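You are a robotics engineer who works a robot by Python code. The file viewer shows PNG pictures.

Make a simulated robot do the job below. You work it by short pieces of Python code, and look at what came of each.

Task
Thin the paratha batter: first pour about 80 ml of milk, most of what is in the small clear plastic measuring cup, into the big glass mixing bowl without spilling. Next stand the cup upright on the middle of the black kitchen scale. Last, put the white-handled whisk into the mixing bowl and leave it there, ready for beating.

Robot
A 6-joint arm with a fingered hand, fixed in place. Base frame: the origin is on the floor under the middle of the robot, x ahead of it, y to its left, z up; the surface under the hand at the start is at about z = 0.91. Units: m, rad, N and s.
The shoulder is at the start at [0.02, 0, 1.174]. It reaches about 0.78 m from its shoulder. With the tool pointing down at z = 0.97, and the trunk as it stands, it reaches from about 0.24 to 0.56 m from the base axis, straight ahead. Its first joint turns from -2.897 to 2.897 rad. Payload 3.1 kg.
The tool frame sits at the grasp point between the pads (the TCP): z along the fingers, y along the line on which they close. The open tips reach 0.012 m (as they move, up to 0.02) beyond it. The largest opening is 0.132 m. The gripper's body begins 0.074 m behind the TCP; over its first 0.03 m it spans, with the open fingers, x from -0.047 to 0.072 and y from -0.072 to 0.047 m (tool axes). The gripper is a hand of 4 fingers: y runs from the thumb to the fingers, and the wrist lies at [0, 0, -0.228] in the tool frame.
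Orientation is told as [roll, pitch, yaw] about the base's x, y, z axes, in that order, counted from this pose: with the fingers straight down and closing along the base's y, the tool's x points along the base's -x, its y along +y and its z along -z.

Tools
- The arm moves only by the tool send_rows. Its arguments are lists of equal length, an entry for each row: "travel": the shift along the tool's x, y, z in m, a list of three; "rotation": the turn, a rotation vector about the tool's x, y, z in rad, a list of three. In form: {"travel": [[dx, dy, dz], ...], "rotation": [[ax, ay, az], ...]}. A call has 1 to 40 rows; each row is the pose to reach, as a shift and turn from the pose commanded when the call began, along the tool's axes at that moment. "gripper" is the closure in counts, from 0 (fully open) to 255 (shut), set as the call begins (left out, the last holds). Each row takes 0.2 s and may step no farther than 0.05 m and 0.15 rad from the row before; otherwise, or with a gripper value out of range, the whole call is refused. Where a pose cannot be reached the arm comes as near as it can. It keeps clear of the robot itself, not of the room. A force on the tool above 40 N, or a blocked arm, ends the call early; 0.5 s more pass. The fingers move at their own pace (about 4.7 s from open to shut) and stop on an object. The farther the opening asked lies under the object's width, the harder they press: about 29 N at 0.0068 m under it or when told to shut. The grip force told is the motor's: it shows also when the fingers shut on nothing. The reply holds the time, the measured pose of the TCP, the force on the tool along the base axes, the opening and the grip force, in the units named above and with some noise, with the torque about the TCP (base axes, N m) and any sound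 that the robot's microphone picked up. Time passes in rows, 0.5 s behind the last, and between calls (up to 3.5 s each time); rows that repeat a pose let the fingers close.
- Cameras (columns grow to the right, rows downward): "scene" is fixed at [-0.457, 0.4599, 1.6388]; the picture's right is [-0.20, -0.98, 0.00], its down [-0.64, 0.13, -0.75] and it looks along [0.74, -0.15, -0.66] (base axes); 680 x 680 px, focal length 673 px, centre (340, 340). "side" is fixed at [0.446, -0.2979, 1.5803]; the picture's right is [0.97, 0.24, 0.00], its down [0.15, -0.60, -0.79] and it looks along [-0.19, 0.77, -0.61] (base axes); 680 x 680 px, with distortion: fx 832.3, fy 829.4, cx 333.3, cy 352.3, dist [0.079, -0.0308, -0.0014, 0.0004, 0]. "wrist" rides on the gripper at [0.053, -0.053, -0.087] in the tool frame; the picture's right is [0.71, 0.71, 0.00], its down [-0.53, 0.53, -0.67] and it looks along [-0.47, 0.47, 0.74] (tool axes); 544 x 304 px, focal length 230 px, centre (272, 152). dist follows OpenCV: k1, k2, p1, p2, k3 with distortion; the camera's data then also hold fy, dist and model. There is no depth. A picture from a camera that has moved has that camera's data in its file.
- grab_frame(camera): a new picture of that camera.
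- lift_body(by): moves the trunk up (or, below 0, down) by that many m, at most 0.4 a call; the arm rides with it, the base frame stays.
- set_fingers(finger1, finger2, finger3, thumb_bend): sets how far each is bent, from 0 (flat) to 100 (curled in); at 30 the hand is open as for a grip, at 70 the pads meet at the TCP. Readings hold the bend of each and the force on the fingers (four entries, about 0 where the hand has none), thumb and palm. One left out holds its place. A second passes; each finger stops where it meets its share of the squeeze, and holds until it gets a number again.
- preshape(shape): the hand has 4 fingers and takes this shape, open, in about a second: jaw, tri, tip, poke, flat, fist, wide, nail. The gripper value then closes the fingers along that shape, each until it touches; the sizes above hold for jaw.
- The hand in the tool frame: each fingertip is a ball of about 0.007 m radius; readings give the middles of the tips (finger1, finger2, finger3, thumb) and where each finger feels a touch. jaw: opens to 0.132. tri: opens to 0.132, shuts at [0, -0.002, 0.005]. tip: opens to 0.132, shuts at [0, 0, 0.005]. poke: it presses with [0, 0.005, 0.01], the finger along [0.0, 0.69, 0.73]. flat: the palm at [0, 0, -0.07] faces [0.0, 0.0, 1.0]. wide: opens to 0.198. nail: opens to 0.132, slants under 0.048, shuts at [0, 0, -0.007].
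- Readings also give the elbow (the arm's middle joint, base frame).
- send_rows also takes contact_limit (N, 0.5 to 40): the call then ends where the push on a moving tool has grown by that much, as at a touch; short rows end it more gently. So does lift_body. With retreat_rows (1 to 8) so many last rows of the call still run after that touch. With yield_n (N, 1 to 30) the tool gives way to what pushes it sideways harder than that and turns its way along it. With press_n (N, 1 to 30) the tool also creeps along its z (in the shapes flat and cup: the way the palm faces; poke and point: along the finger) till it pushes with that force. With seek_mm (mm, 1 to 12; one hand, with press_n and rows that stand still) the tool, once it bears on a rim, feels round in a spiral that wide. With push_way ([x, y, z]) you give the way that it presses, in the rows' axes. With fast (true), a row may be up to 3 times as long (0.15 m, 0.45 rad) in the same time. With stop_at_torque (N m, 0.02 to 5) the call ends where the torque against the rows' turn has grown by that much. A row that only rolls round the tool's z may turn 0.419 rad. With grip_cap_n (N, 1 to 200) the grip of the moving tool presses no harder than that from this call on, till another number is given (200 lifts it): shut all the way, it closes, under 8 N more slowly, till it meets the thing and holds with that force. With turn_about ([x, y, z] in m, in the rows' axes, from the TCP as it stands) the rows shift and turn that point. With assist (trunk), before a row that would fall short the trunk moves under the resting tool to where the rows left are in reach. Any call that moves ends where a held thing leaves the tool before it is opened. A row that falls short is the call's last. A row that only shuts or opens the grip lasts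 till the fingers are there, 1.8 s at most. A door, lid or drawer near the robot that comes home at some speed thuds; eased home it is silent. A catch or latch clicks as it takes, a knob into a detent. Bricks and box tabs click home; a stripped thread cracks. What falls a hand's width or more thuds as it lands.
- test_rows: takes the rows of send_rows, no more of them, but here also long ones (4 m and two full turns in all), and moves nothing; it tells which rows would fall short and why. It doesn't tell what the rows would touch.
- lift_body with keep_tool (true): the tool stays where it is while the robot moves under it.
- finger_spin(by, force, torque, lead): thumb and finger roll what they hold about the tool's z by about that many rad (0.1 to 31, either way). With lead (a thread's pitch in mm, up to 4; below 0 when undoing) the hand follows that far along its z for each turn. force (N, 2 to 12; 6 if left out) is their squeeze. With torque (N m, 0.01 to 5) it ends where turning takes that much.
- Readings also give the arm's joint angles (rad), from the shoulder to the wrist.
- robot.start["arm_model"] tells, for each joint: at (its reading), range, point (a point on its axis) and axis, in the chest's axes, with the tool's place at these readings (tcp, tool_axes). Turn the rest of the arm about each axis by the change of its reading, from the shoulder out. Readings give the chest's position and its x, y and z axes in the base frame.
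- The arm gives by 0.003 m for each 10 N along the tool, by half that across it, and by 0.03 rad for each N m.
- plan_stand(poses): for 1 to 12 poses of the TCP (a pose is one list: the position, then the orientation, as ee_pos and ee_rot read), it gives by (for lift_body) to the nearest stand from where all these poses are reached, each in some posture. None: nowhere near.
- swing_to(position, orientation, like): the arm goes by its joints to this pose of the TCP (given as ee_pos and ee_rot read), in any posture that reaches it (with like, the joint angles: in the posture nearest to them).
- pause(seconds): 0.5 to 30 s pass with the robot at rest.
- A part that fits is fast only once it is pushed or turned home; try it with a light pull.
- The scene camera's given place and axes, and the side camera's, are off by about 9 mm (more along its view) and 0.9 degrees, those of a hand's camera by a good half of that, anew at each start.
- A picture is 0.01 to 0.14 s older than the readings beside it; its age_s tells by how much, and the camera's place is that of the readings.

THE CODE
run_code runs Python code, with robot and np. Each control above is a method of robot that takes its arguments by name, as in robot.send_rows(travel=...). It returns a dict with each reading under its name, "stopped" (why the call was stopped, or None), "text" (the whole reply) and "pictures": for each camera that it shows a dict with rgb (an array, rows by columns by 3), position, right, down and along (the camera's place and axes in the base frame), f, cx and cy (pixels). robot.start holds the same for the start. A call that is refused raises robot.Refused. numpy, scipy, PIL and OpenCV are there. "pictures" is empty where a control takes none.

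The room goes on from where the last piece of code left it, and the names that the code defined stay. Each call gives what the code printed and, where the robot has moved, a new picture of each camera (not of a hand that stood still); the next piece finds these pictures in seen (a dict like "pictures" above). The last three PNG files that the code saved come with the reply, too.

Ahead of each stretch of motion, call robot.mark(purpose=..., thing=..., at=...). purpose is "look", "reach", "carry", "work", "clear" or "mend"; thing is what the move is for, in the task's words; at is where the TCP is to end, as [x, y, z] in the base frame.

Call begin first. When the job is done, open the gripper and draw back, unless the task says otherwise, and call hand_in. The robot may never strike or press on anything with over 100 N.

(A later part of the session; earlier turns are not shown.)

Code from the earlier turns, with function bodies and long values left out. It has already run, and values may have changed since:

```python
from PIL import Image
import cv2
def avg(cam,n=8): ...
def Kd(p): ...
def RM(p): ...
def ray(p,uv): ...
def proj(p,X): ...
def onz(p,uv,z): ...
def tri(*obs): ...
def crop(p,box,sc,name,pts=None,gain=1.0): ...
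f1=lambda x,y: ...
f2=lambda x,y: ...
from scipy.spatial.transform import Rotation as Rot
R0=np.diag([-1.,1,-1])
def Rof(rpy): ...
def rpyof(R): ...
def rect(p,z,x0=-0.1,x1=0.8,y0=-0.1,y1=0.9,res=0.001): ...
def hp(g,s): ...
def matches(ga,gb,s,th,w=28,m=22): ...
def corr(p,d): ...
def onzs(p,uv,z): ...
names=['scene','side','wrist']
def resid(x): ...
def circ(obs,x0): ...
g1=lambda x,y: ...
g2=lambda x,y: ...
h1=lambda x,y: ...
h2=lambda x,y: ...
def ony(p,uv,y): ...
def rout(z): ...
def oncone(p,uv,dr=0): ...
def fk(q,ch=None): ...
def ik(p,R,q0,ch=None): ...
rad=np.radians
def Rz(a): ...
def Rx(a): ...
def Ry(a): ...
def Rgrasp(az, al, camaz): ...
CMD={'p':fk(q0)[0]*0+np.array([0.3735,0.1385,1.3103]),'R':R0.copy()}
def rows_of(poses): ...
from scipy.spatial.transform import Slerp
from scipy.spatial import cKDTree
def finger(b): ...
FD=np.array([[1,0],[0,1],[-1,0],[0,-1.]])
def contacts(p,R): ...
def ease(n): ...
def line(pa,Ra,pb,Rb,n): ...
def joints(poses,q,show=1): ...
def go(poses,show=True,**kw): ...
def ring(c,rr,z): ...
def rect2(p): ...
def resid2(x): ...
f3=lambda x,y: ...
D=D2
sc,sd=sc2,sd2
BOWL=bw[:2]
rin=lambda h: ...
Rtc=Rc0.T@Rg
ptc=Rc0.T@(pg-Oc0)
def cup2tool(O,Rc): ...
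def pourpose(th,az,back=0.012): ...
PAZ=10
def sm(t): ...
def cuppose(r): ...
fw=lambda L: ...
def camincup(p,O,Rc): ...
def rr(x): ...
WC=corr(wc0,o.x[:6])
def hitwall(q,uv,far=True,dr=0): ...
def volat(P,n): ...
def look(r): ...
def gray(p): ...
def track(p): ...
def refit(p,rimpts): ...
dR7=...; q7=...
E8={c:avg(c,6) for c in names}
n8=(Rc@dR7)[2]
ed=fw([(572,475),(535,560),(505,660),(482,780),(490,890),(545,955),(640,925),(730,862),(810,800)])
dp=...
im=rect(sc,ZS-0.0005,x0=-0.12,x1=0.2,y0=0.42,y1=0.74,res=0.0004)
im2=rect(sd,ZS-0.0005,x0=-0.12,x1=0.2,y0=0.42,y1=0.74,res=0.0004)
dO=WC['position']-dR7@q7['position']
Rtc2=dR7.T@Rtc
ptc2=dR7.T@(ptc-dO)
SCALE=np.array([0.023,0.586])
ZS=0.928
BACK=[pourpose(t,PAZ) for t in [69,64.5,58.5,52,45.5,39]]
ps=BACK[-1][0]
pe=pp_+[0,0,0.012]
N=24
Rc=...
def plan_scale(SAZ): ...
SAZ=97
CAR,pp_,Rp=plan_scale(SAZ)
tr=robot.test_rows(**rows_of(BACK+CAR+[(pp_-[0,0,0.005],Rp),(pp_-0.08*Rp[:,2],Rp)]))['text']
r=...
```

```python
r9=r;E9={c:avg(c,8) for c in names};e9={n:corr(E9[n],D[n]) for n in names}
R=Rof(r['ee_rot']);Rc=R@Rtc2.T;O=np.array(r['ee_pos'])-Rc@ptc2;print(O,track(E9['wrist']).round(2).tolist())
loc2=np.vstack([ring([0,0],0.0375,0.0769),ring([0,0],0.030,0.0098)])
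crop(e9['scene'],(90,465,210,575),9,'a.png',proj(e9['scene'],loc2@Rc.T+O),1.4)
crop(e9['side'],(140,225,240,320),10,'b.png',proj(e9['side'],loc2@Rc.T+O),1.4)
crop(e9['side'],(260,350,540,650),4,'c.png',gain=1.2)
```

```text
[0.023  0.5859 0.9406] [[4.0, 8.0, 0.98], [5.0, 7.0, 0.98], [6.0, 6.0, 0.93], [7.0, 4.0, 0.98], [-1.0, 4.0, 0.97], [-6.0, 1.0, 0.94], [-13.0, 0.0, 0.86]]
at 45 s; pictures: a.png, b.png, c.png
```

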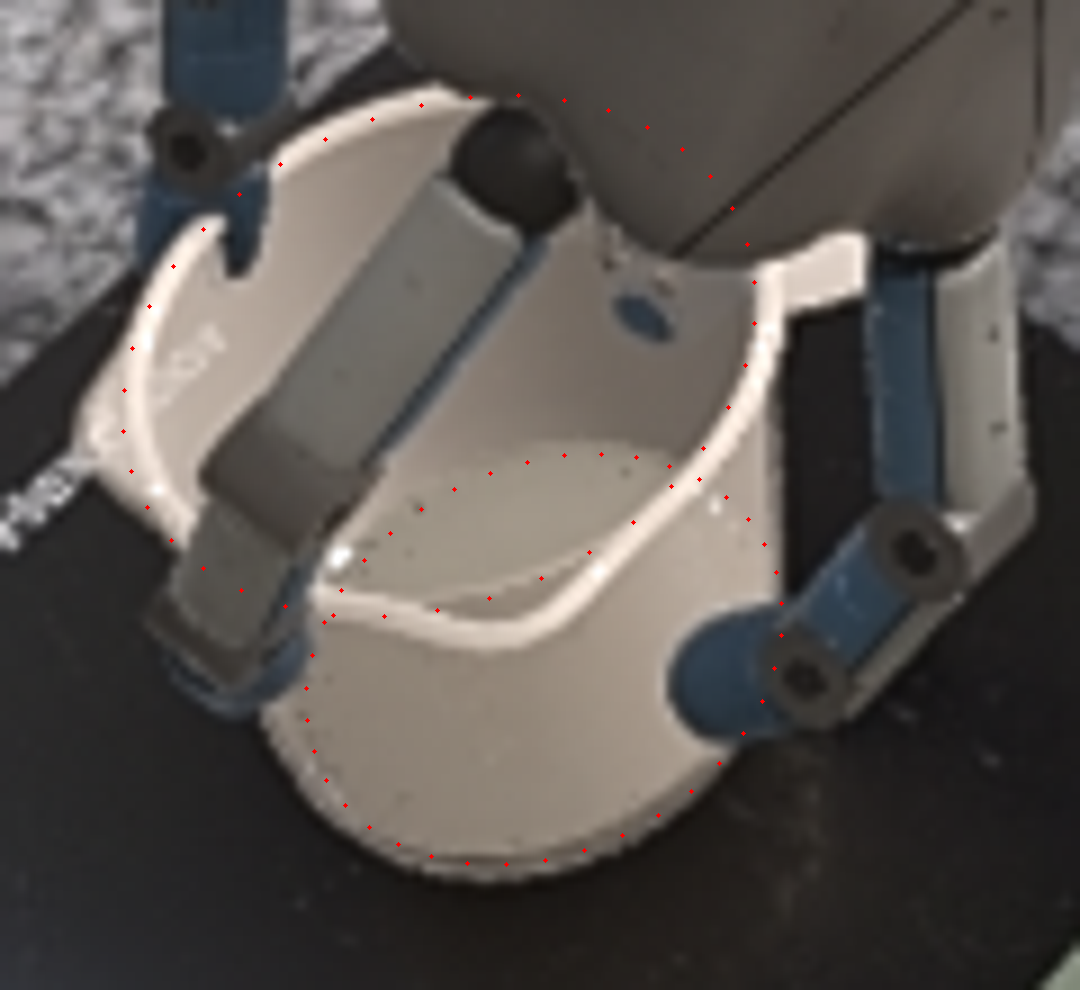

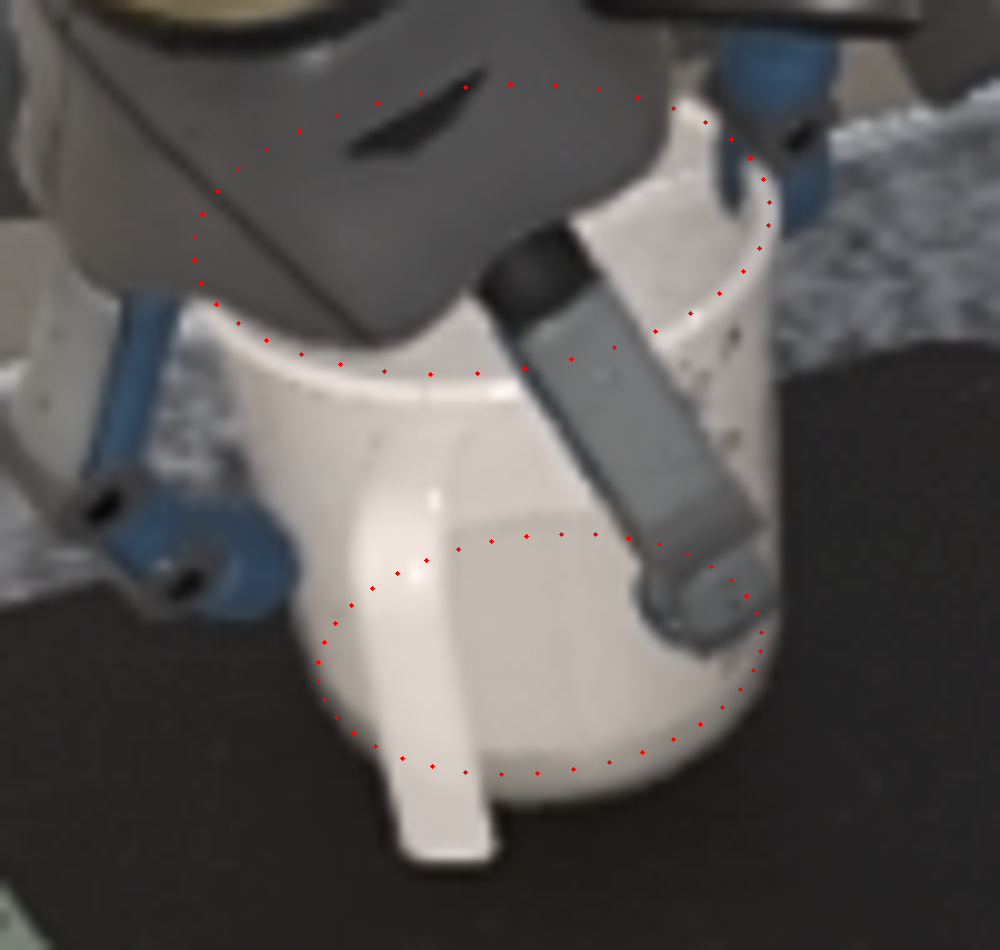

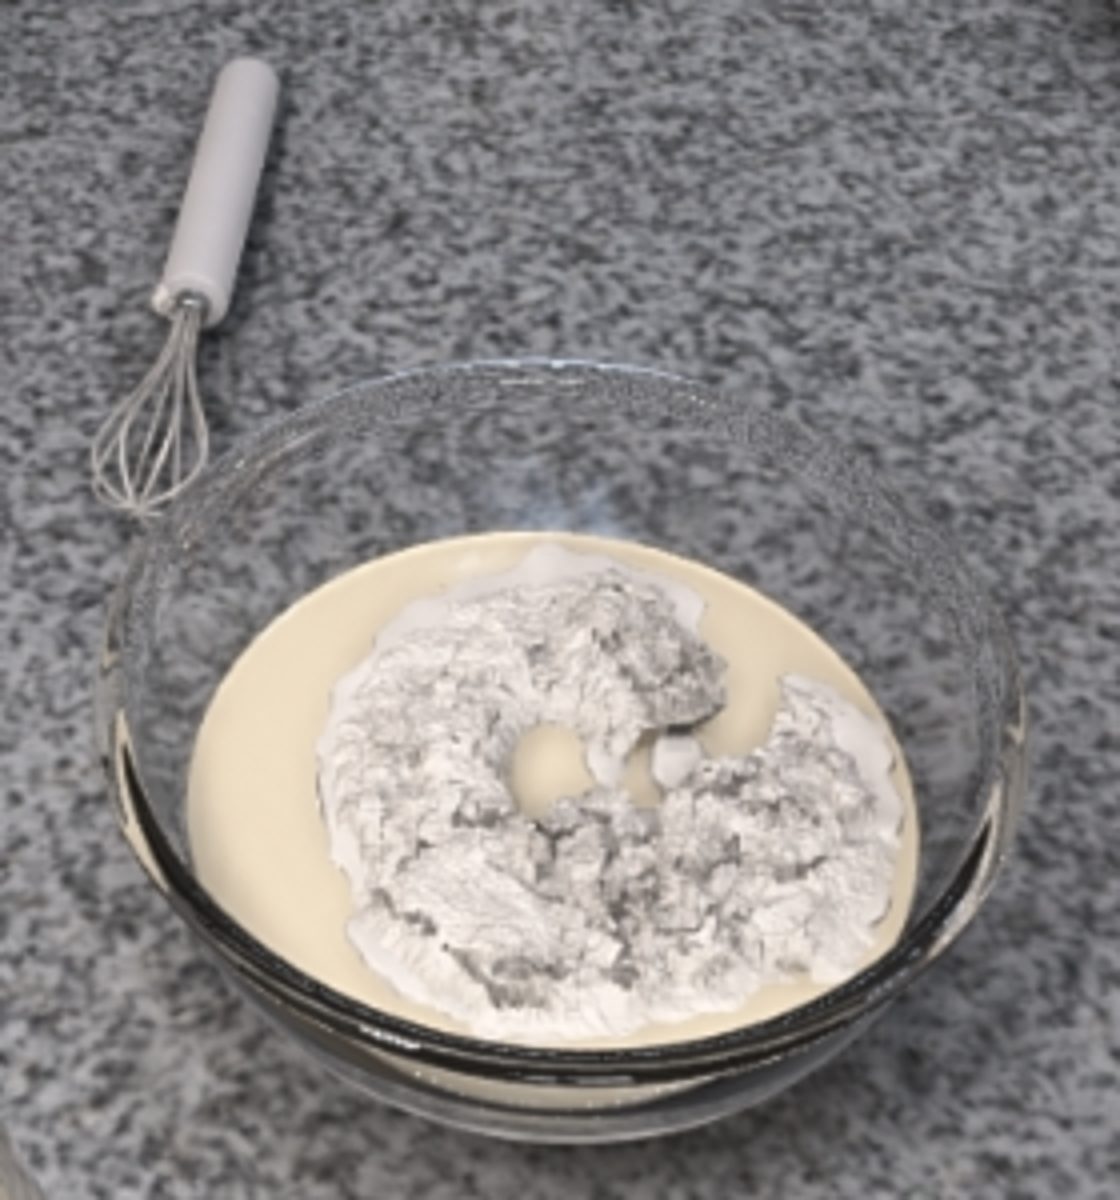

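```python
p=CMD['p'].copy()
r=go([(p-[0,0,d],Rp) for d in [0.003,0.006,0.0085,0.010,0.011,0.012,0.013,0.014,0.015,0.016]],contact_limit=2.0)
crop(avg('scene',3),(40,440,280,670),4,'a.png',gain=1.4)
```

```text
time: 47.3
ee_pos: [0.0241, 0.5842, 0.9857]
ee_rot: [-0.394, -0.378, 2.546]
force: [0.3, 0.2, 1.6]
ft_torque: [-0.05, 0.02, 0.07]
opening: 0.0709
gripper_force: 11.6
shape: jaw
bend: [49.0, 49.0, 49.0, 48.0]
finger forces: [11.5, 11.9, 11.8, 0.1, 11.4, 0.0]
fingertips: [[0.0421, -0.0002, 0.0056], [0.0001, 0.0419, 0.0055], [-0.0414, 0.0004, 0.0045], [0.0007, -0.0425, 0.0049]]
touch: [[0.0377, -0.0003, 0.0058], [0.0014, 0.0379, 0.0059], [-0.0378, -0.0001, 0.0031], [-0.0014, -0.0408, -0.0051]]
joint angles: [-1.531, 0.88, 0.0, 1.351, 0.232, 0.384, -2.7]
elbow: [0.0309, 0.2334, 1.3225]
joints allow a turn about the tool's z of: [5.76, -0.349]
trunk travel left (down, up): [-0.299, 0.087]
chest position: [0.0003, 0.0031, 1.1738]
chest axes: [[1.0, 0.0, -0.0001], [0.0, 1.0, -0.002], [0.0001, 0.002, 1.0]]
stopped in row 8: the force on the tool changed by as much as was asked; the commanded pose now lies on the row's line, as far along as the tool got
err [ 0.0003 -0.0017  0.0031] [-0.0011 -0.0016  0.0033]
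at 47 s; pictures: scene, wrist, side, a.png
```

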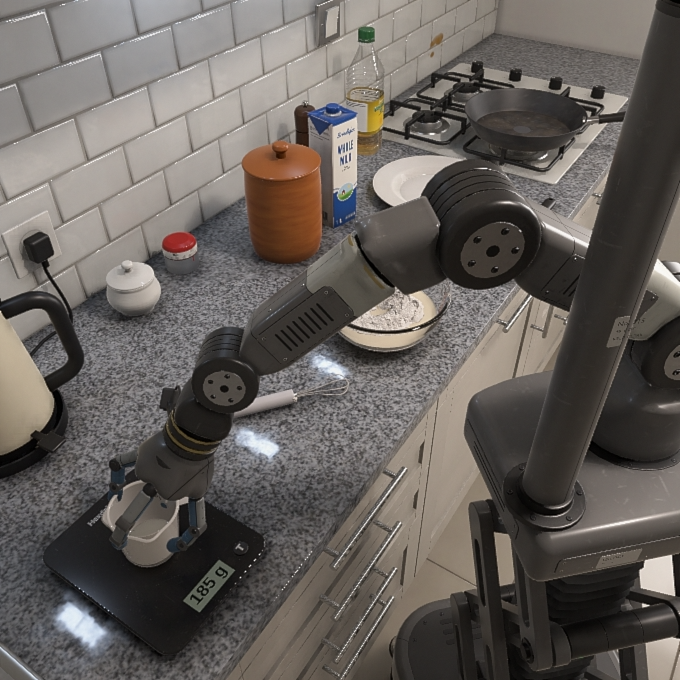

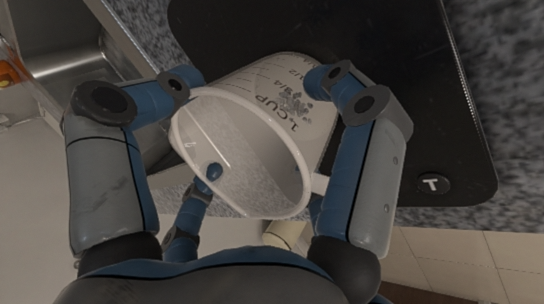

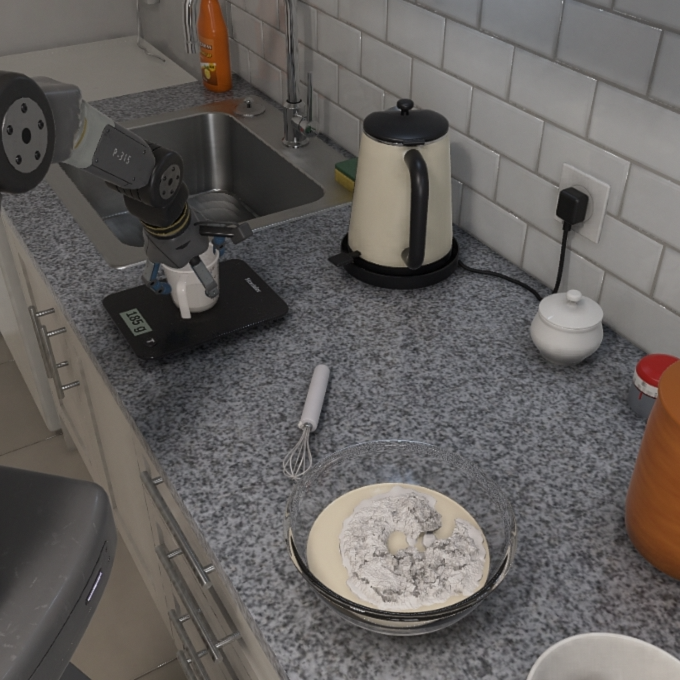

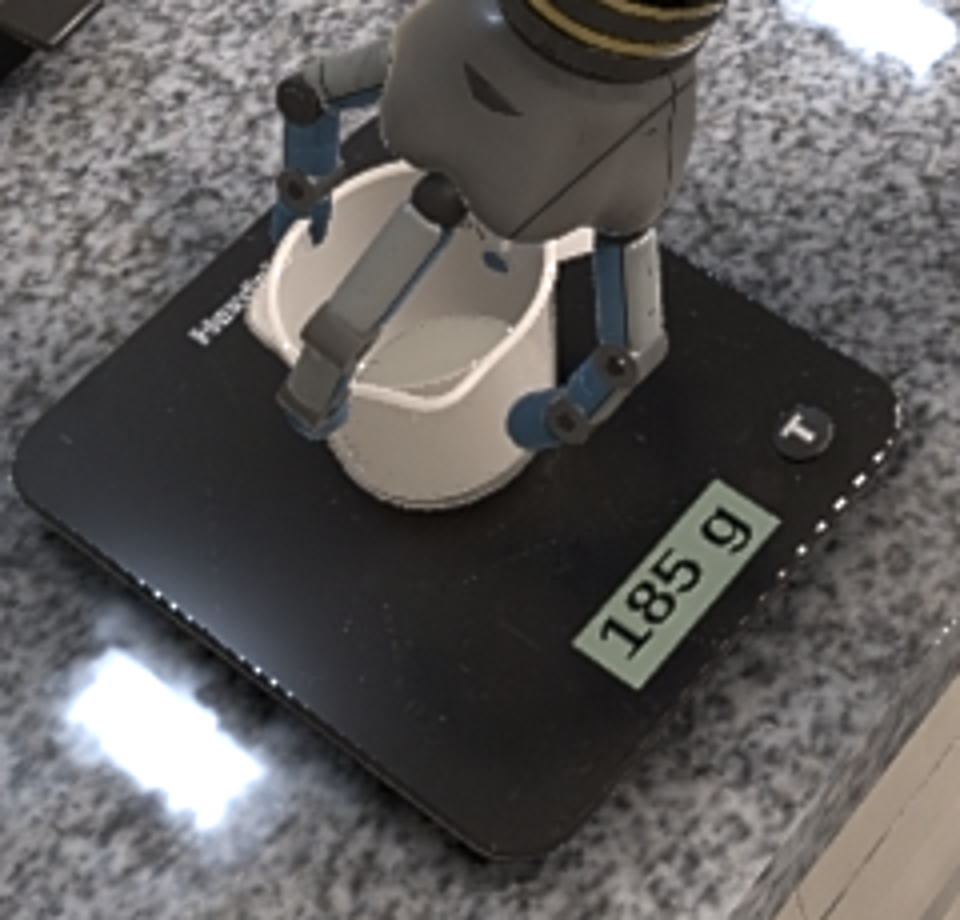

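```python
CMD['R']=Rp.copy();CMD['p']=np.array([pp_[0],pp_[1]-0.0005,0.9855])
WB=tri((sc,g1(80,697)),(sd,g2(250,75)))[0];WN=tri((sc,g1(378,626)),(sd,g2(192,300)))[0];WT=tri((sc,g1(596,577)),(sd,g2(140,515)))[0]
print(WB,WN,WT,np.linalg.norm(WB-WT))
wd=(WB-WT)/np.linalg.norm(WB-WT);WAZ=np.arctan2(wd[1],wd[0]);print(np.degrees(WAZ))
kw=dict(x0=0.19,x1=0.29,y0=0.28,y1=0.52,res=0.0002)
Image.fromarray(np.clip(np.vstack([rect(c,0.922,**kw) for c in (sc,sd)])*1.4,0,255).astype(np.uint8)).save('a.png')
Rw=Rz(WAZ+np.pi-rad(225))@R0
pw=WB+(WN-WB)*(0.066/np.linalg.norm(WN-WB));pw[2]=0.9265
p0_=CMD['p'].copy();pa=p0_-0.085*Rp[:,2]+[0,0,0.01];pe=pw+[0,0,0.05]
from scipy.interpolate import CubicSpline
cs=CubicSpline([0,0.33,0.66,1],[p0_,pa,np.array([0.16,0.47,1.065]),pe],bc_type='clamped')
N=22;sl=Slerp([0,1],Rot.from_matrix([Rp,Rw]));OUT=[(cs(i/N),sl(sm((i/N-0.25)/0.75)).as_matrix()) for i in range(1,N+1)]
joints(OUT,np.array(r['joint angles']),3)
cupP=np.vstack([ring([0,0],rin(h)+0.002,h) for h in np.linspace(0,0.077,12)]+[[[0,0.046,0.077],[0.046,0,0.075]]]+[[[-x,y,h]] for x,h in [(0.045,0.07),(0.055,0.067),(0.06,0.06),(0.061,0.04),(0.062,0.02)] for y in (-.006,.006)])@Rz(rad(SAZ)).T+np.r_[SCALE,ZS];Tc=cKDTree(cupP)
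F=finger(34);cl=[round(float(min(Tc.query(np.c_[F[:,:1]*d,F[:,1]]@R_.T+p_)[0].min() for d in FD)-0.008),4) for p_,R_ in OUT];print(cl)
tr=robot.test_rows(**rows_of(OUT+[(pw,Rw)]))['text'];print(tr)
robot.mark(purpose='clear',thing='measuring cup',at=[float(x) for x in pa])
r=go([(CMD['p'],CMD['R'])],gripper=25)
```

```text
[0.2283 0.4954 0.9215] [0.2395 0.3863 0.9243] [0.2488 0.3023 0.9231] 0.19410637802032024
96.04146270873697
0 [0.023  0.5843 0.9885] [-1.5341  0.8835  0.      1.3444  0.2267  0.3885 -2.6896] 0.0000 dq 0.01
3 [0.0178 0.57   1.0222] [-1.5444  0.7671  0.      1.4288  0.198   0.4181 -2.6518] 0.0000 dq 0.05
6 [0.0272 0.5446 1.0654] [-1.5268  0.6093  0.      1.5338  0.1695  0.4792 -2.6013] 0.0000 dq 0.05
9 [0.0691 0.5146 1.0869] [-1.4596  0.5169  0.      1.5733  0.072   0.5967 -2.3292] 0.0000 dq 0.11
12 [0.1298 0.4844 1.0795] [-1.3492  0.5329  0.      1.5315  0.0015  0.7476 -1.9923] 0.0000 dq 0.11
15 [0.1855 0.4572 1.0446] [-1.2327  0.6517  0.      1.4316 -0.0205  0.8806 -1.6793] 0.0000 dq 0.10
18 [0.222  0.4374 0.9992] [-1.1438  0.807   0.      1.3156 -0.0104  0.9675 -1.4457] 0.0000 dq 0.07
21 [0.235  0.4297 0.9765] [-1.1084  0.8863  0.      1.2537 -0.      1.0016 -1.3531] 0.0000 dq 0.01
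[0.0137, 0.0148, 0.0177, 0.0201, 0.0243, 0.0359, 0.0521, 0.0629, 0.0695, 0.0749, 0.0798, 0.0832, 0.0862, 0.0904, 0.0959, 0.1031, 0.1117, 0.1219, 0.1324, 0.1414, 0.1468, 0.1488]
every row is in reach
fingertips at the last pose, as now bent (base frame): [[0.209, 0.398, 0.923], [0.203, 0.457, 0.923], [0.261, 0.462, 0.923], [0.269, 0.403, 0.923]]
time: 48.7
ee_pos: [0.0241, 0.5845, 0.9854]
ee_rot: [-0.396, -0.378, 2.546]
force: [0.6, -0.2, 0.9]
mean force: [0.13, 0.02, 0.48]
ft_torque: [0.02, -0.01, -0.05]
opening: 0.1189
gripper_force: 0.0
shape: jaw
bend: [34.0, 34.0, 34.0, 34.0]
finger forces: [0.0, 0.0, 0.0, 0.0, 0.0, 0.0]
fingertips: [[0.0677, -0.0005, 0.0052], [-0.0001, 0.0656, 0.007], [-0.0655, 0.0007, 0.0051], [-0.0002, -0.0668, 0.0052]]
joint angles: [-1.531, 0.88, 0.0, 1.353, 0.234, 0.38, -2.702]
elbow: [0.0309, 0.2334, 1.3225]
joints allow a turn about the tool's z of: [5.76, -0.349]
trunk travel left (down, up): [-0.299, 0.087]
chest position: [0.0003, 0.0032, 1.1738]
chest axes: [[1.0, 0.0, -0.0002], [0.0, 1.0, -0.0022], [0.0002, 0.0022, 1.0]]
err [ 0.0003 -0.0009 -0.0001] [ 0.0005 -0.0027  0.0025]
at 49 s; pictures: scene, wrist, side, a.png
```

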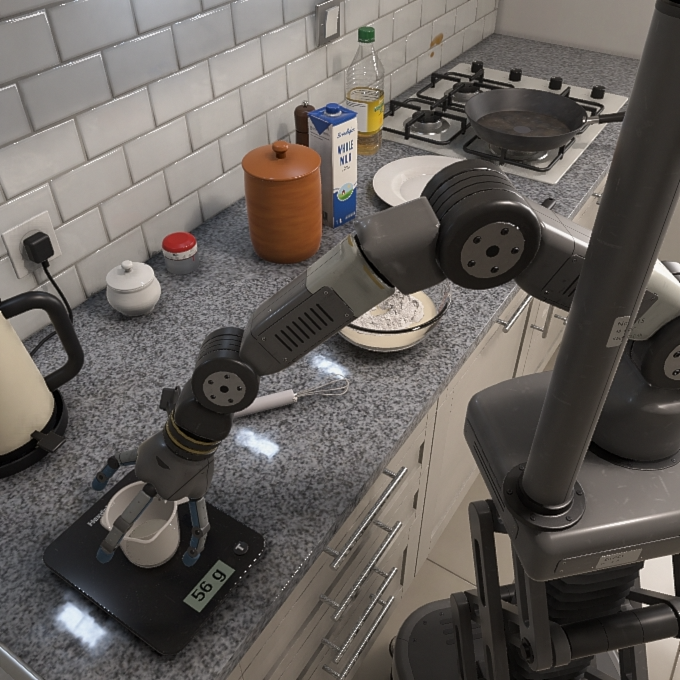

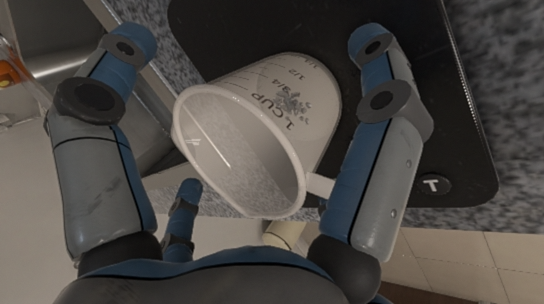

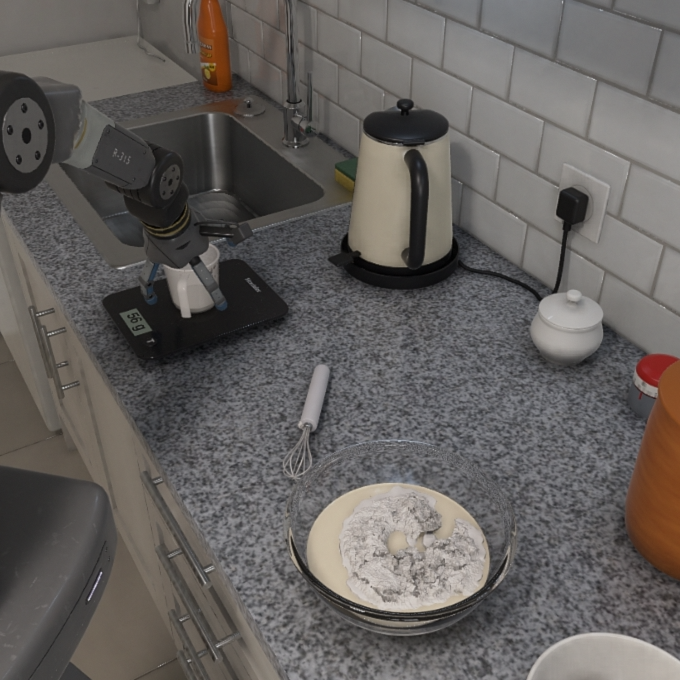

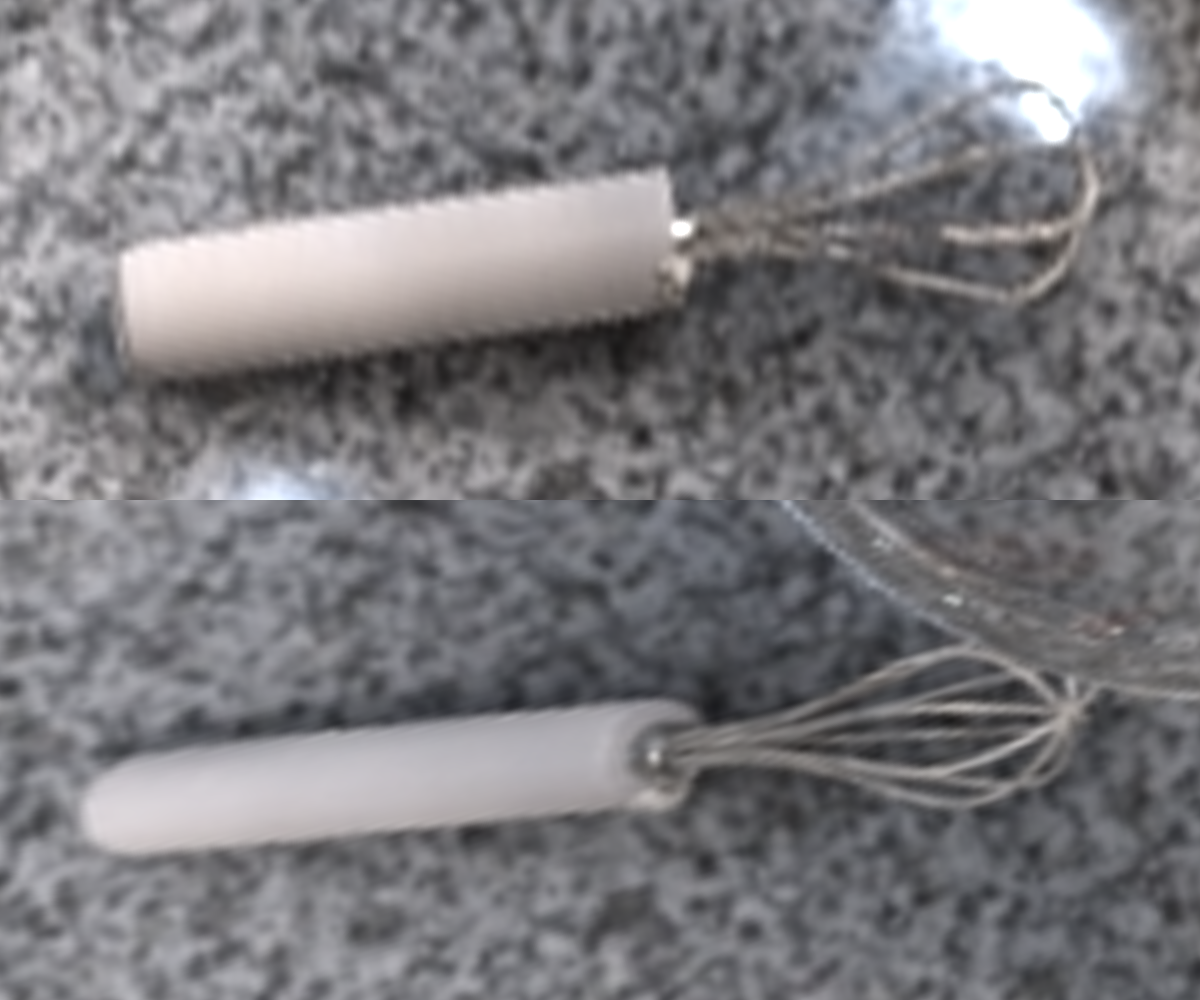

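```python
pa=CMD['p']-0.075*Rp[:,2]+[0.002,0,0.012]
r=go(line(CMD['p'],Rp,pa,Rp,7),show=False);print(r['stopped'],r['finger forces'])
cs=CubicSpline([0,0.5,1],[pa,np.array([0.145,0.478,1.05]),pe],bc_type='clamped')
N=18;OUT=[(cs(i/N),sl(sm(i/N)).as_matrix()) for i in range(1,N+1)]
cl=[round(float(min(Tc.query(np.c_[F[:,:1]*d,F[:,1]]@R_.T+p_)[0].min() for d in FD)-0.008),4) for p_,R_ in OUT];print(cl)
tr=robot.test_rows(**rows_of(OUT+[(pw,Rw)]))['text'];print(tr)
if tr.startswith('every') and min(cl)>0.02 and r['stopped'] is None:
    robot.mark(purpose='reach',thing='white-handled whisk',at=[float(x) for x in pw])
    r=go(OUT,gripper=125)
    E10={c:avg(c,5) for c in names};e10={n:corr(E10[n],D[n]) for n in names}
    tp=np.array(r['fingertips'])@Rof(r['ee_rot']).T+r['ee_pos'];ax=np.linspace(WB,WN,12)
    crop(e10['wrist'],(100,0,444,250),3,'a.png',proj(e10['wrist'],ax),1.3)
    crop(e10['side'],(250,300,390,490),5,'b.png',proj(e10['side'],np.vstack([tp,ax])),1.3)
```

```text
err [ 0.0005 -0.0002  0.0002] [ 0.0016 -0.001   0.0015]
None [0.0, 0.1, 0.1, 0.0, 0.0, 0.0]
[0.0483, 0.0487, 0.049, 0.0504, 0.0534, 0.0581, 0.0624, 0.0681, 0.075, 0.0826, 0.0914, 0.1015, 0.1127, 0.1239, 0.1343, 0.142, 0.147, 0.1488]
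every row is in reach
fingertips at the last pose, as now bent (base frame): [[0.193, 0.378, 0.923], [0.184, 0.472, 0.922], [0.277, 0.482, 0.923], [0.288, 0.388, 0.923]]
time: 54.7
ee_pos: [0.2349, 0.4299, 0.9766]
ee_rot: [0.0, -0.002, 0.892]
force: [0.0, 0.1, 0.4]
ft_torque: [-0.01, 0.01, -0.01]
opening: 0.0664
gripper_force: 0.1
shape: jaw
bend: [50.0, 50.0, 50.0, 50.0]
finger forces: [0.1, 0.0, 0.0, 0.1, 0.0, 0.0]
fingertips: [[0.0404, 0.0002, 0.004], [-0.0005, 0.0397, 0.0049], [-0.0406, 0.0001, 0.0057], [-0.0003, -0.0404, 0.0056]]
joint angles: [-1.107, 0.874, 0.0, 1.267, 0.0, 0.997, -1.356]
elbow: [0.1222, 0.2089, 1.3223]
joints allow a turn about the tool's z of: [4.363, -1.571]
trunk travel left (down, up): [-0.299, 0.087]
chest position: [0.001, 0.0024, 1.1722]
chest axes: [[1.0, 0.0, -0.0007], [0.0, 1.0, -0.002], [0.0007, 0.002, 1.0]]
err [-0.0001  0.0002  0.0001] [ 0.0016 -0.0013  0.0012]
at 55 s; pictures: scene, wrist, side, a.png, b.png
```

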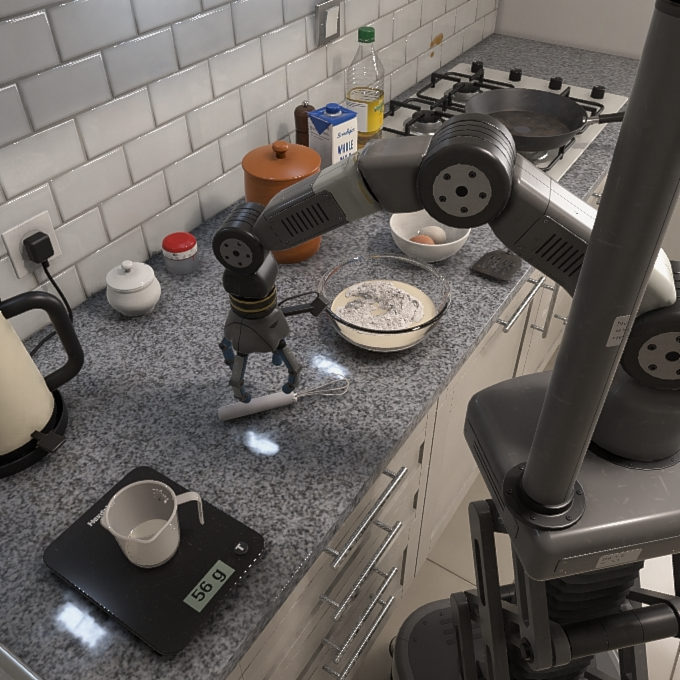

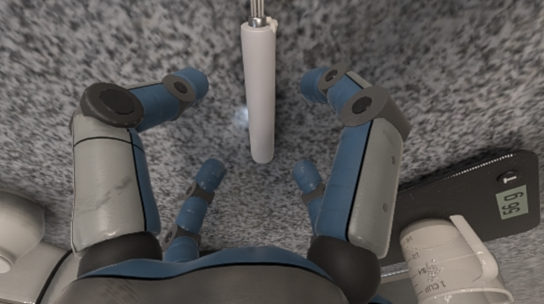

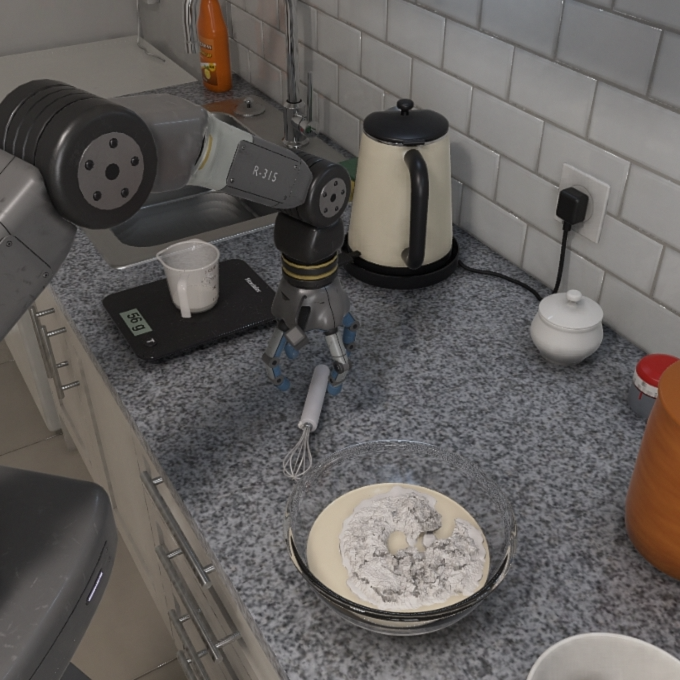

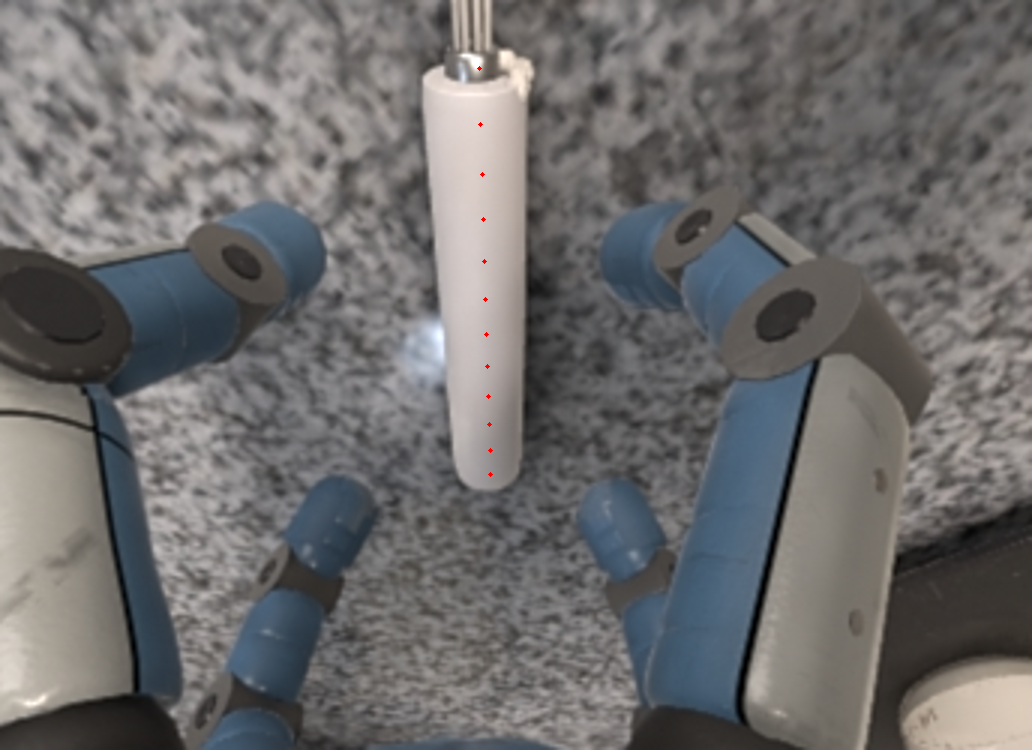

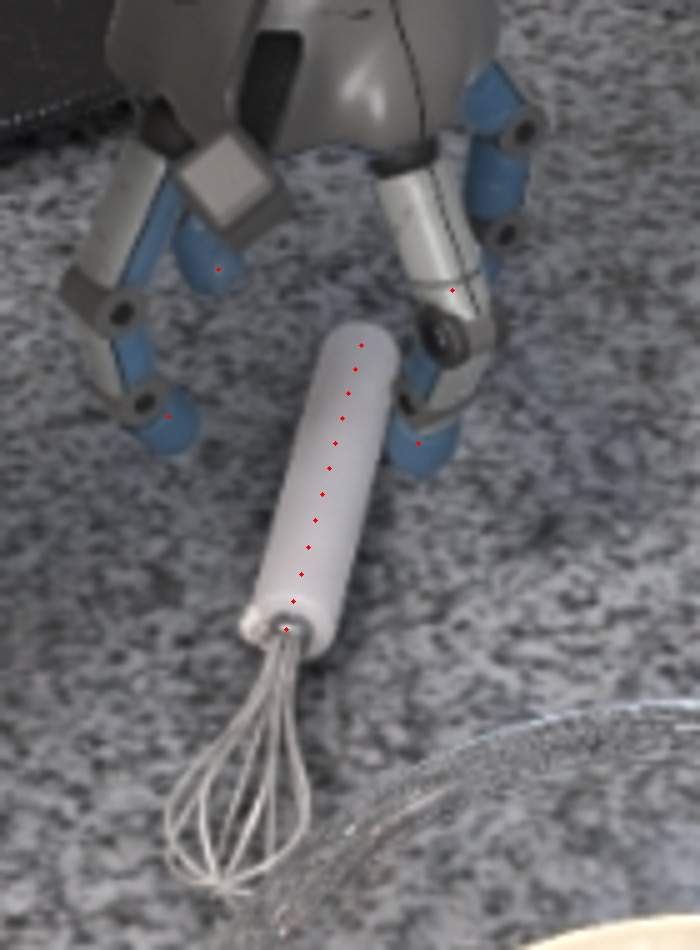

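```python
pw=pw+[0.0004,0,0];pw[2]=0.9262
r=go(line(CMD['p'],Rw,pw,Rw,7),show=False);print(r['stopped'],r['force'],r['finger forces'])
if r['stopped'] is None and max(r['finger forces'])<1:
    r=go([(CMD['p'],CMD['R'])]*2,gripper=255,grip_cap_n=12)
    E11={c:avg(c,5) for c in names};r11=r
    crop(E11['wrist'],(100,0,444,250),3,'a.png',gain=1.3)
    crop(E11['scene'],(200,340,370,440),7,'b.png',gain=1.4)
```

```text
err [ 0.0001  0.0005 -0.0001] [ 0.0016 -0.0013  0.0012]
None [0.3, 0.0, 0.6] [0.0, 0.0, 0.0, 0.0, 0.0, 0.0]
time: 58.7
ee_pos: [0.2357, 0.4304, 0.9264]
ee_rot: [0.0, -0.002, 0.892]
force: [1.1, 0.0, -0.2]
mean force: [-0.14, -0.08, 0.12]
ft_torque: [-0.04, -0.01, 0.03]
opening: 0.0255
gripper_force: 12.4
shape: jaw
bend: [61.0, 61.0, 63.0, 63.0]
finger forces: [12.5, 11.5, 9.8, 0.0, 14.2, 0.0]
fingertips: [[0.0219, 0.0004, 0.0051], [-0.0004, 0.0205, 0.0049], [-0.0178, 0.0007, 0.0043], [-0.0001, -0.0171, 0.0052]]
touch: [[0.0188, -0.0034, 0.0045], [-0.0032, 0.0184, 0.0054], [-0.0144, 0.0031, 0.0037], [0.0026, -0.0152, 0.0043]]
joint angles: [-1.107, 0.976, 0.0, 1.271, 0.0, 0.892, -1.356]
elbow: [0.1293, 0.2202, 1.3013]
joints allow a turn about the tool's z of: [4.363, -1.571]
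trunk travel left (down, up): [-0.299, 0.087]
chest position: [0.0011, 0.0025, 1.1722]
chest axes: [[1.0, 0.0, -0.0008], [0.0, 1.0, -0.002], [0.0008, 0.002, 1.0]]
err [0.0003 0.0007 0.0002] [ 0.0016 -0.0013  0.0012]
at 59 s; pictures: scene, wrist, side, a.png, b.png
```

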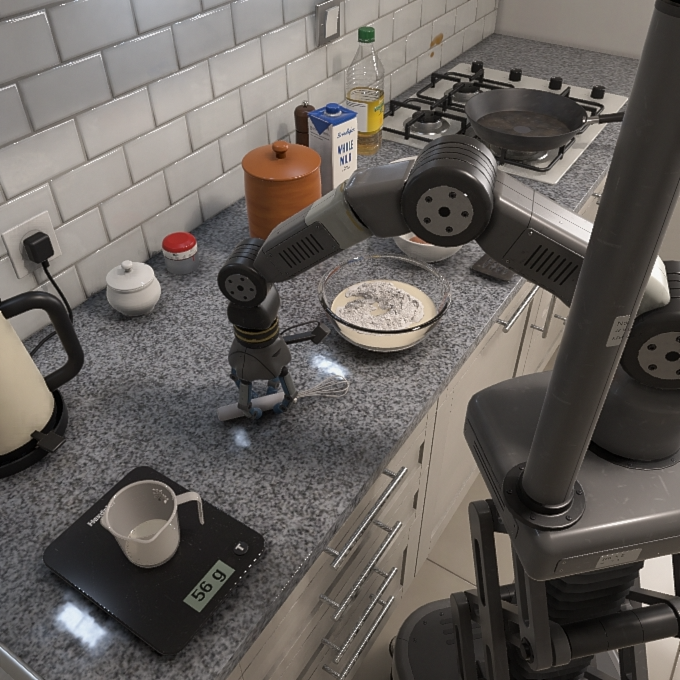

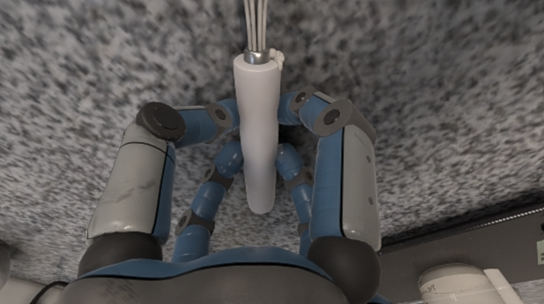

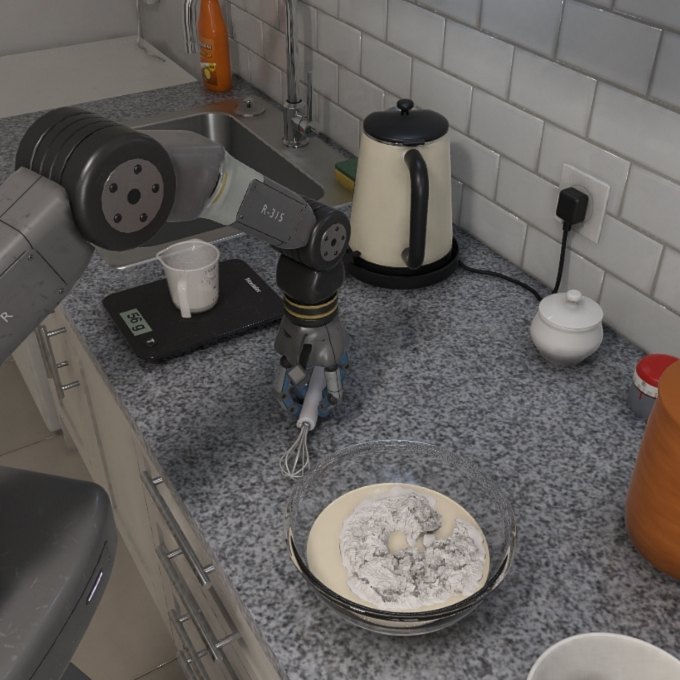

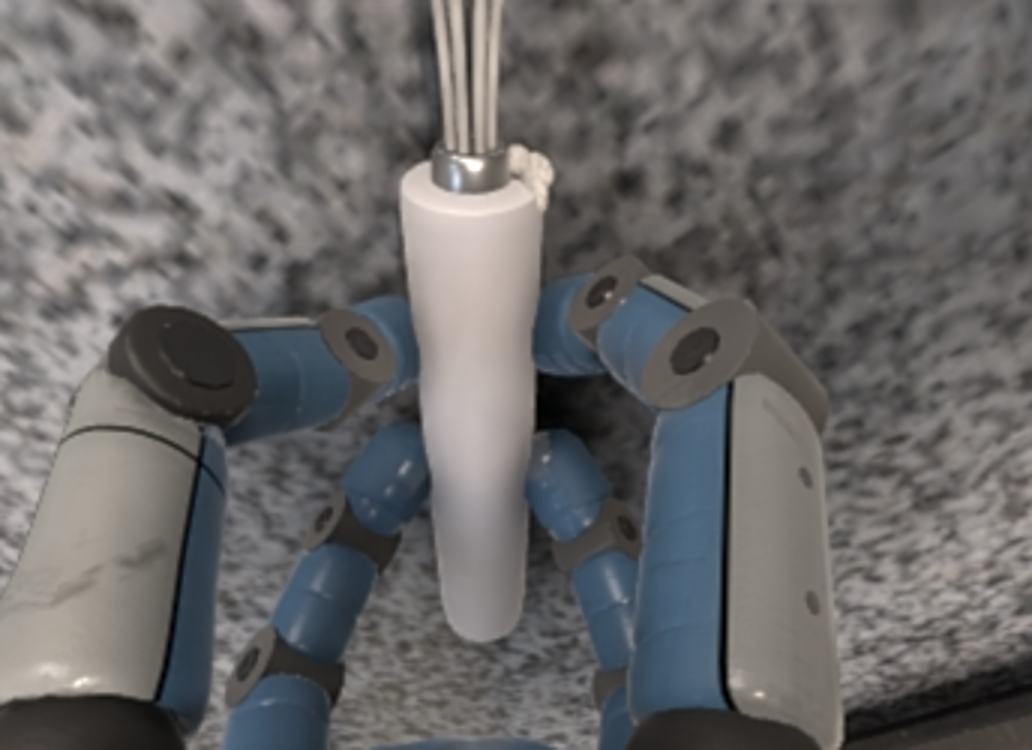

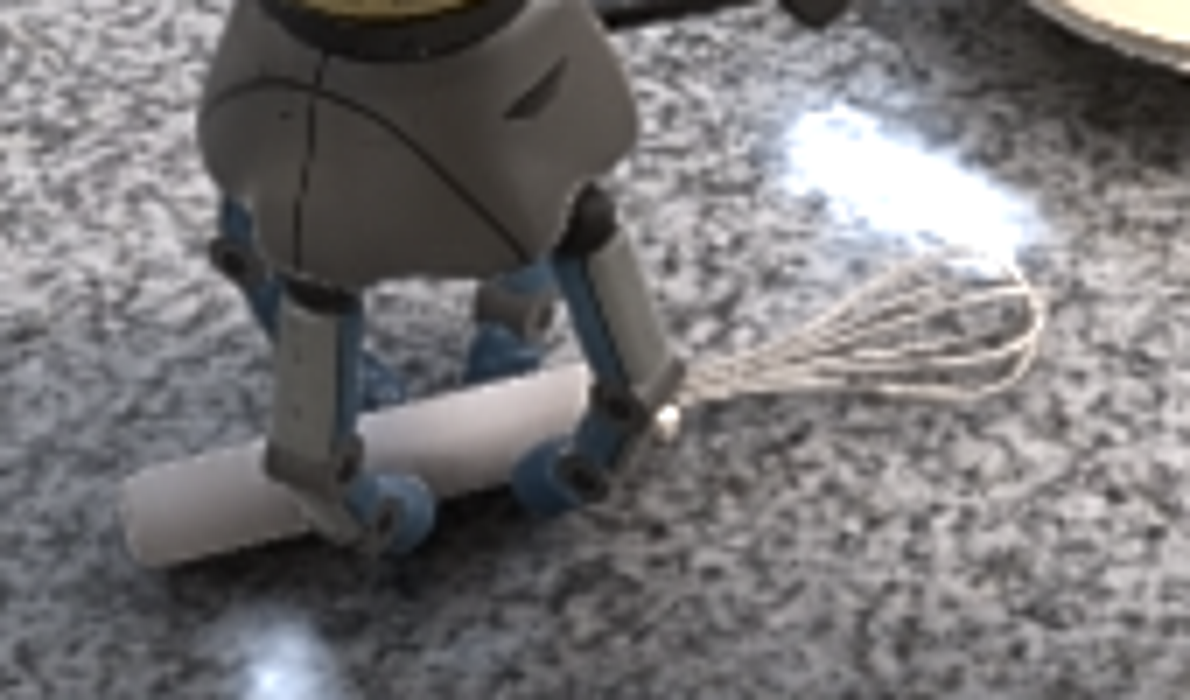

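```python
e11={n:corr(E11[n],D[n]) for n in names}
k1=lambda x,y:(200+x/7,340+y/7)
WT2=tri((sc,k1(1042,315)),(sd,(292,477)));WN2=tri((e11['wrist'],(100+470/3,182/3)),(sd,(305.5,425)));WB2=tri((sc,k1(133,528)),(e11['wrist'],(100+484/3,622/3)))
print(WT2,WN2,WB2)
for nm,c,uv in [('sc batter',sc,g1(735,436)),('sc outer',sc,g1(735,449)),('sd batter',sd,g2(575,1106)),('sd outer',sd,g2(580,1142))]:
    print(nm,[(z,round(float(np.linalg.norm(onz(c,uv,z)[:2]-BOWL)),4)) for z in (0.9103,0.915,0.92,0.925,0.93,0.935,0.944)])
crop(e11['scene'],(310,245,460,365),8,'a.png',gain=1.3)
```

```text
(array([0.2455, 0.303 , 0.9246]), [0.0007, 0.0007]) (array([0.2372, 0.39  , 0.9221]), [0.0009, 0.0009]) (array([0.2262, 0.4973, 0.9232]), [0.0016, 0.0016])
sc batter [(0.9103, 0.0508), (0.915, 0.0561), (0.92, 0.0616), (0.925, 0.0672), (0.93, 0.0727), (0.935, 0.0783), (0.944, 0.0883)]
sc outer [(0.9103, 0.0586), (0.915, 0.0638), (0.92, 0.0693), (0.925, 0.0748), (0.93, 0.0803), (0.935, 0.0858), (0.944, 0.0957)]
sd batter [(0.9103, 0.0572), (0.915, 0.0604), (0.92, 0.0638), (0.925, 0.0671), (0.93, 0.0705), (0.935, 0.0739), (0.944, 0.08)]
sd outer [(0.9103, 0.0665), (0.915, 0.0696), (0.92, 0.0729), (0.925, 0.0762), (0.93, 0.0795), (0.935, 0.0829), (0.944, 0.0889)]
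at 59 s; pictures: a.png
```

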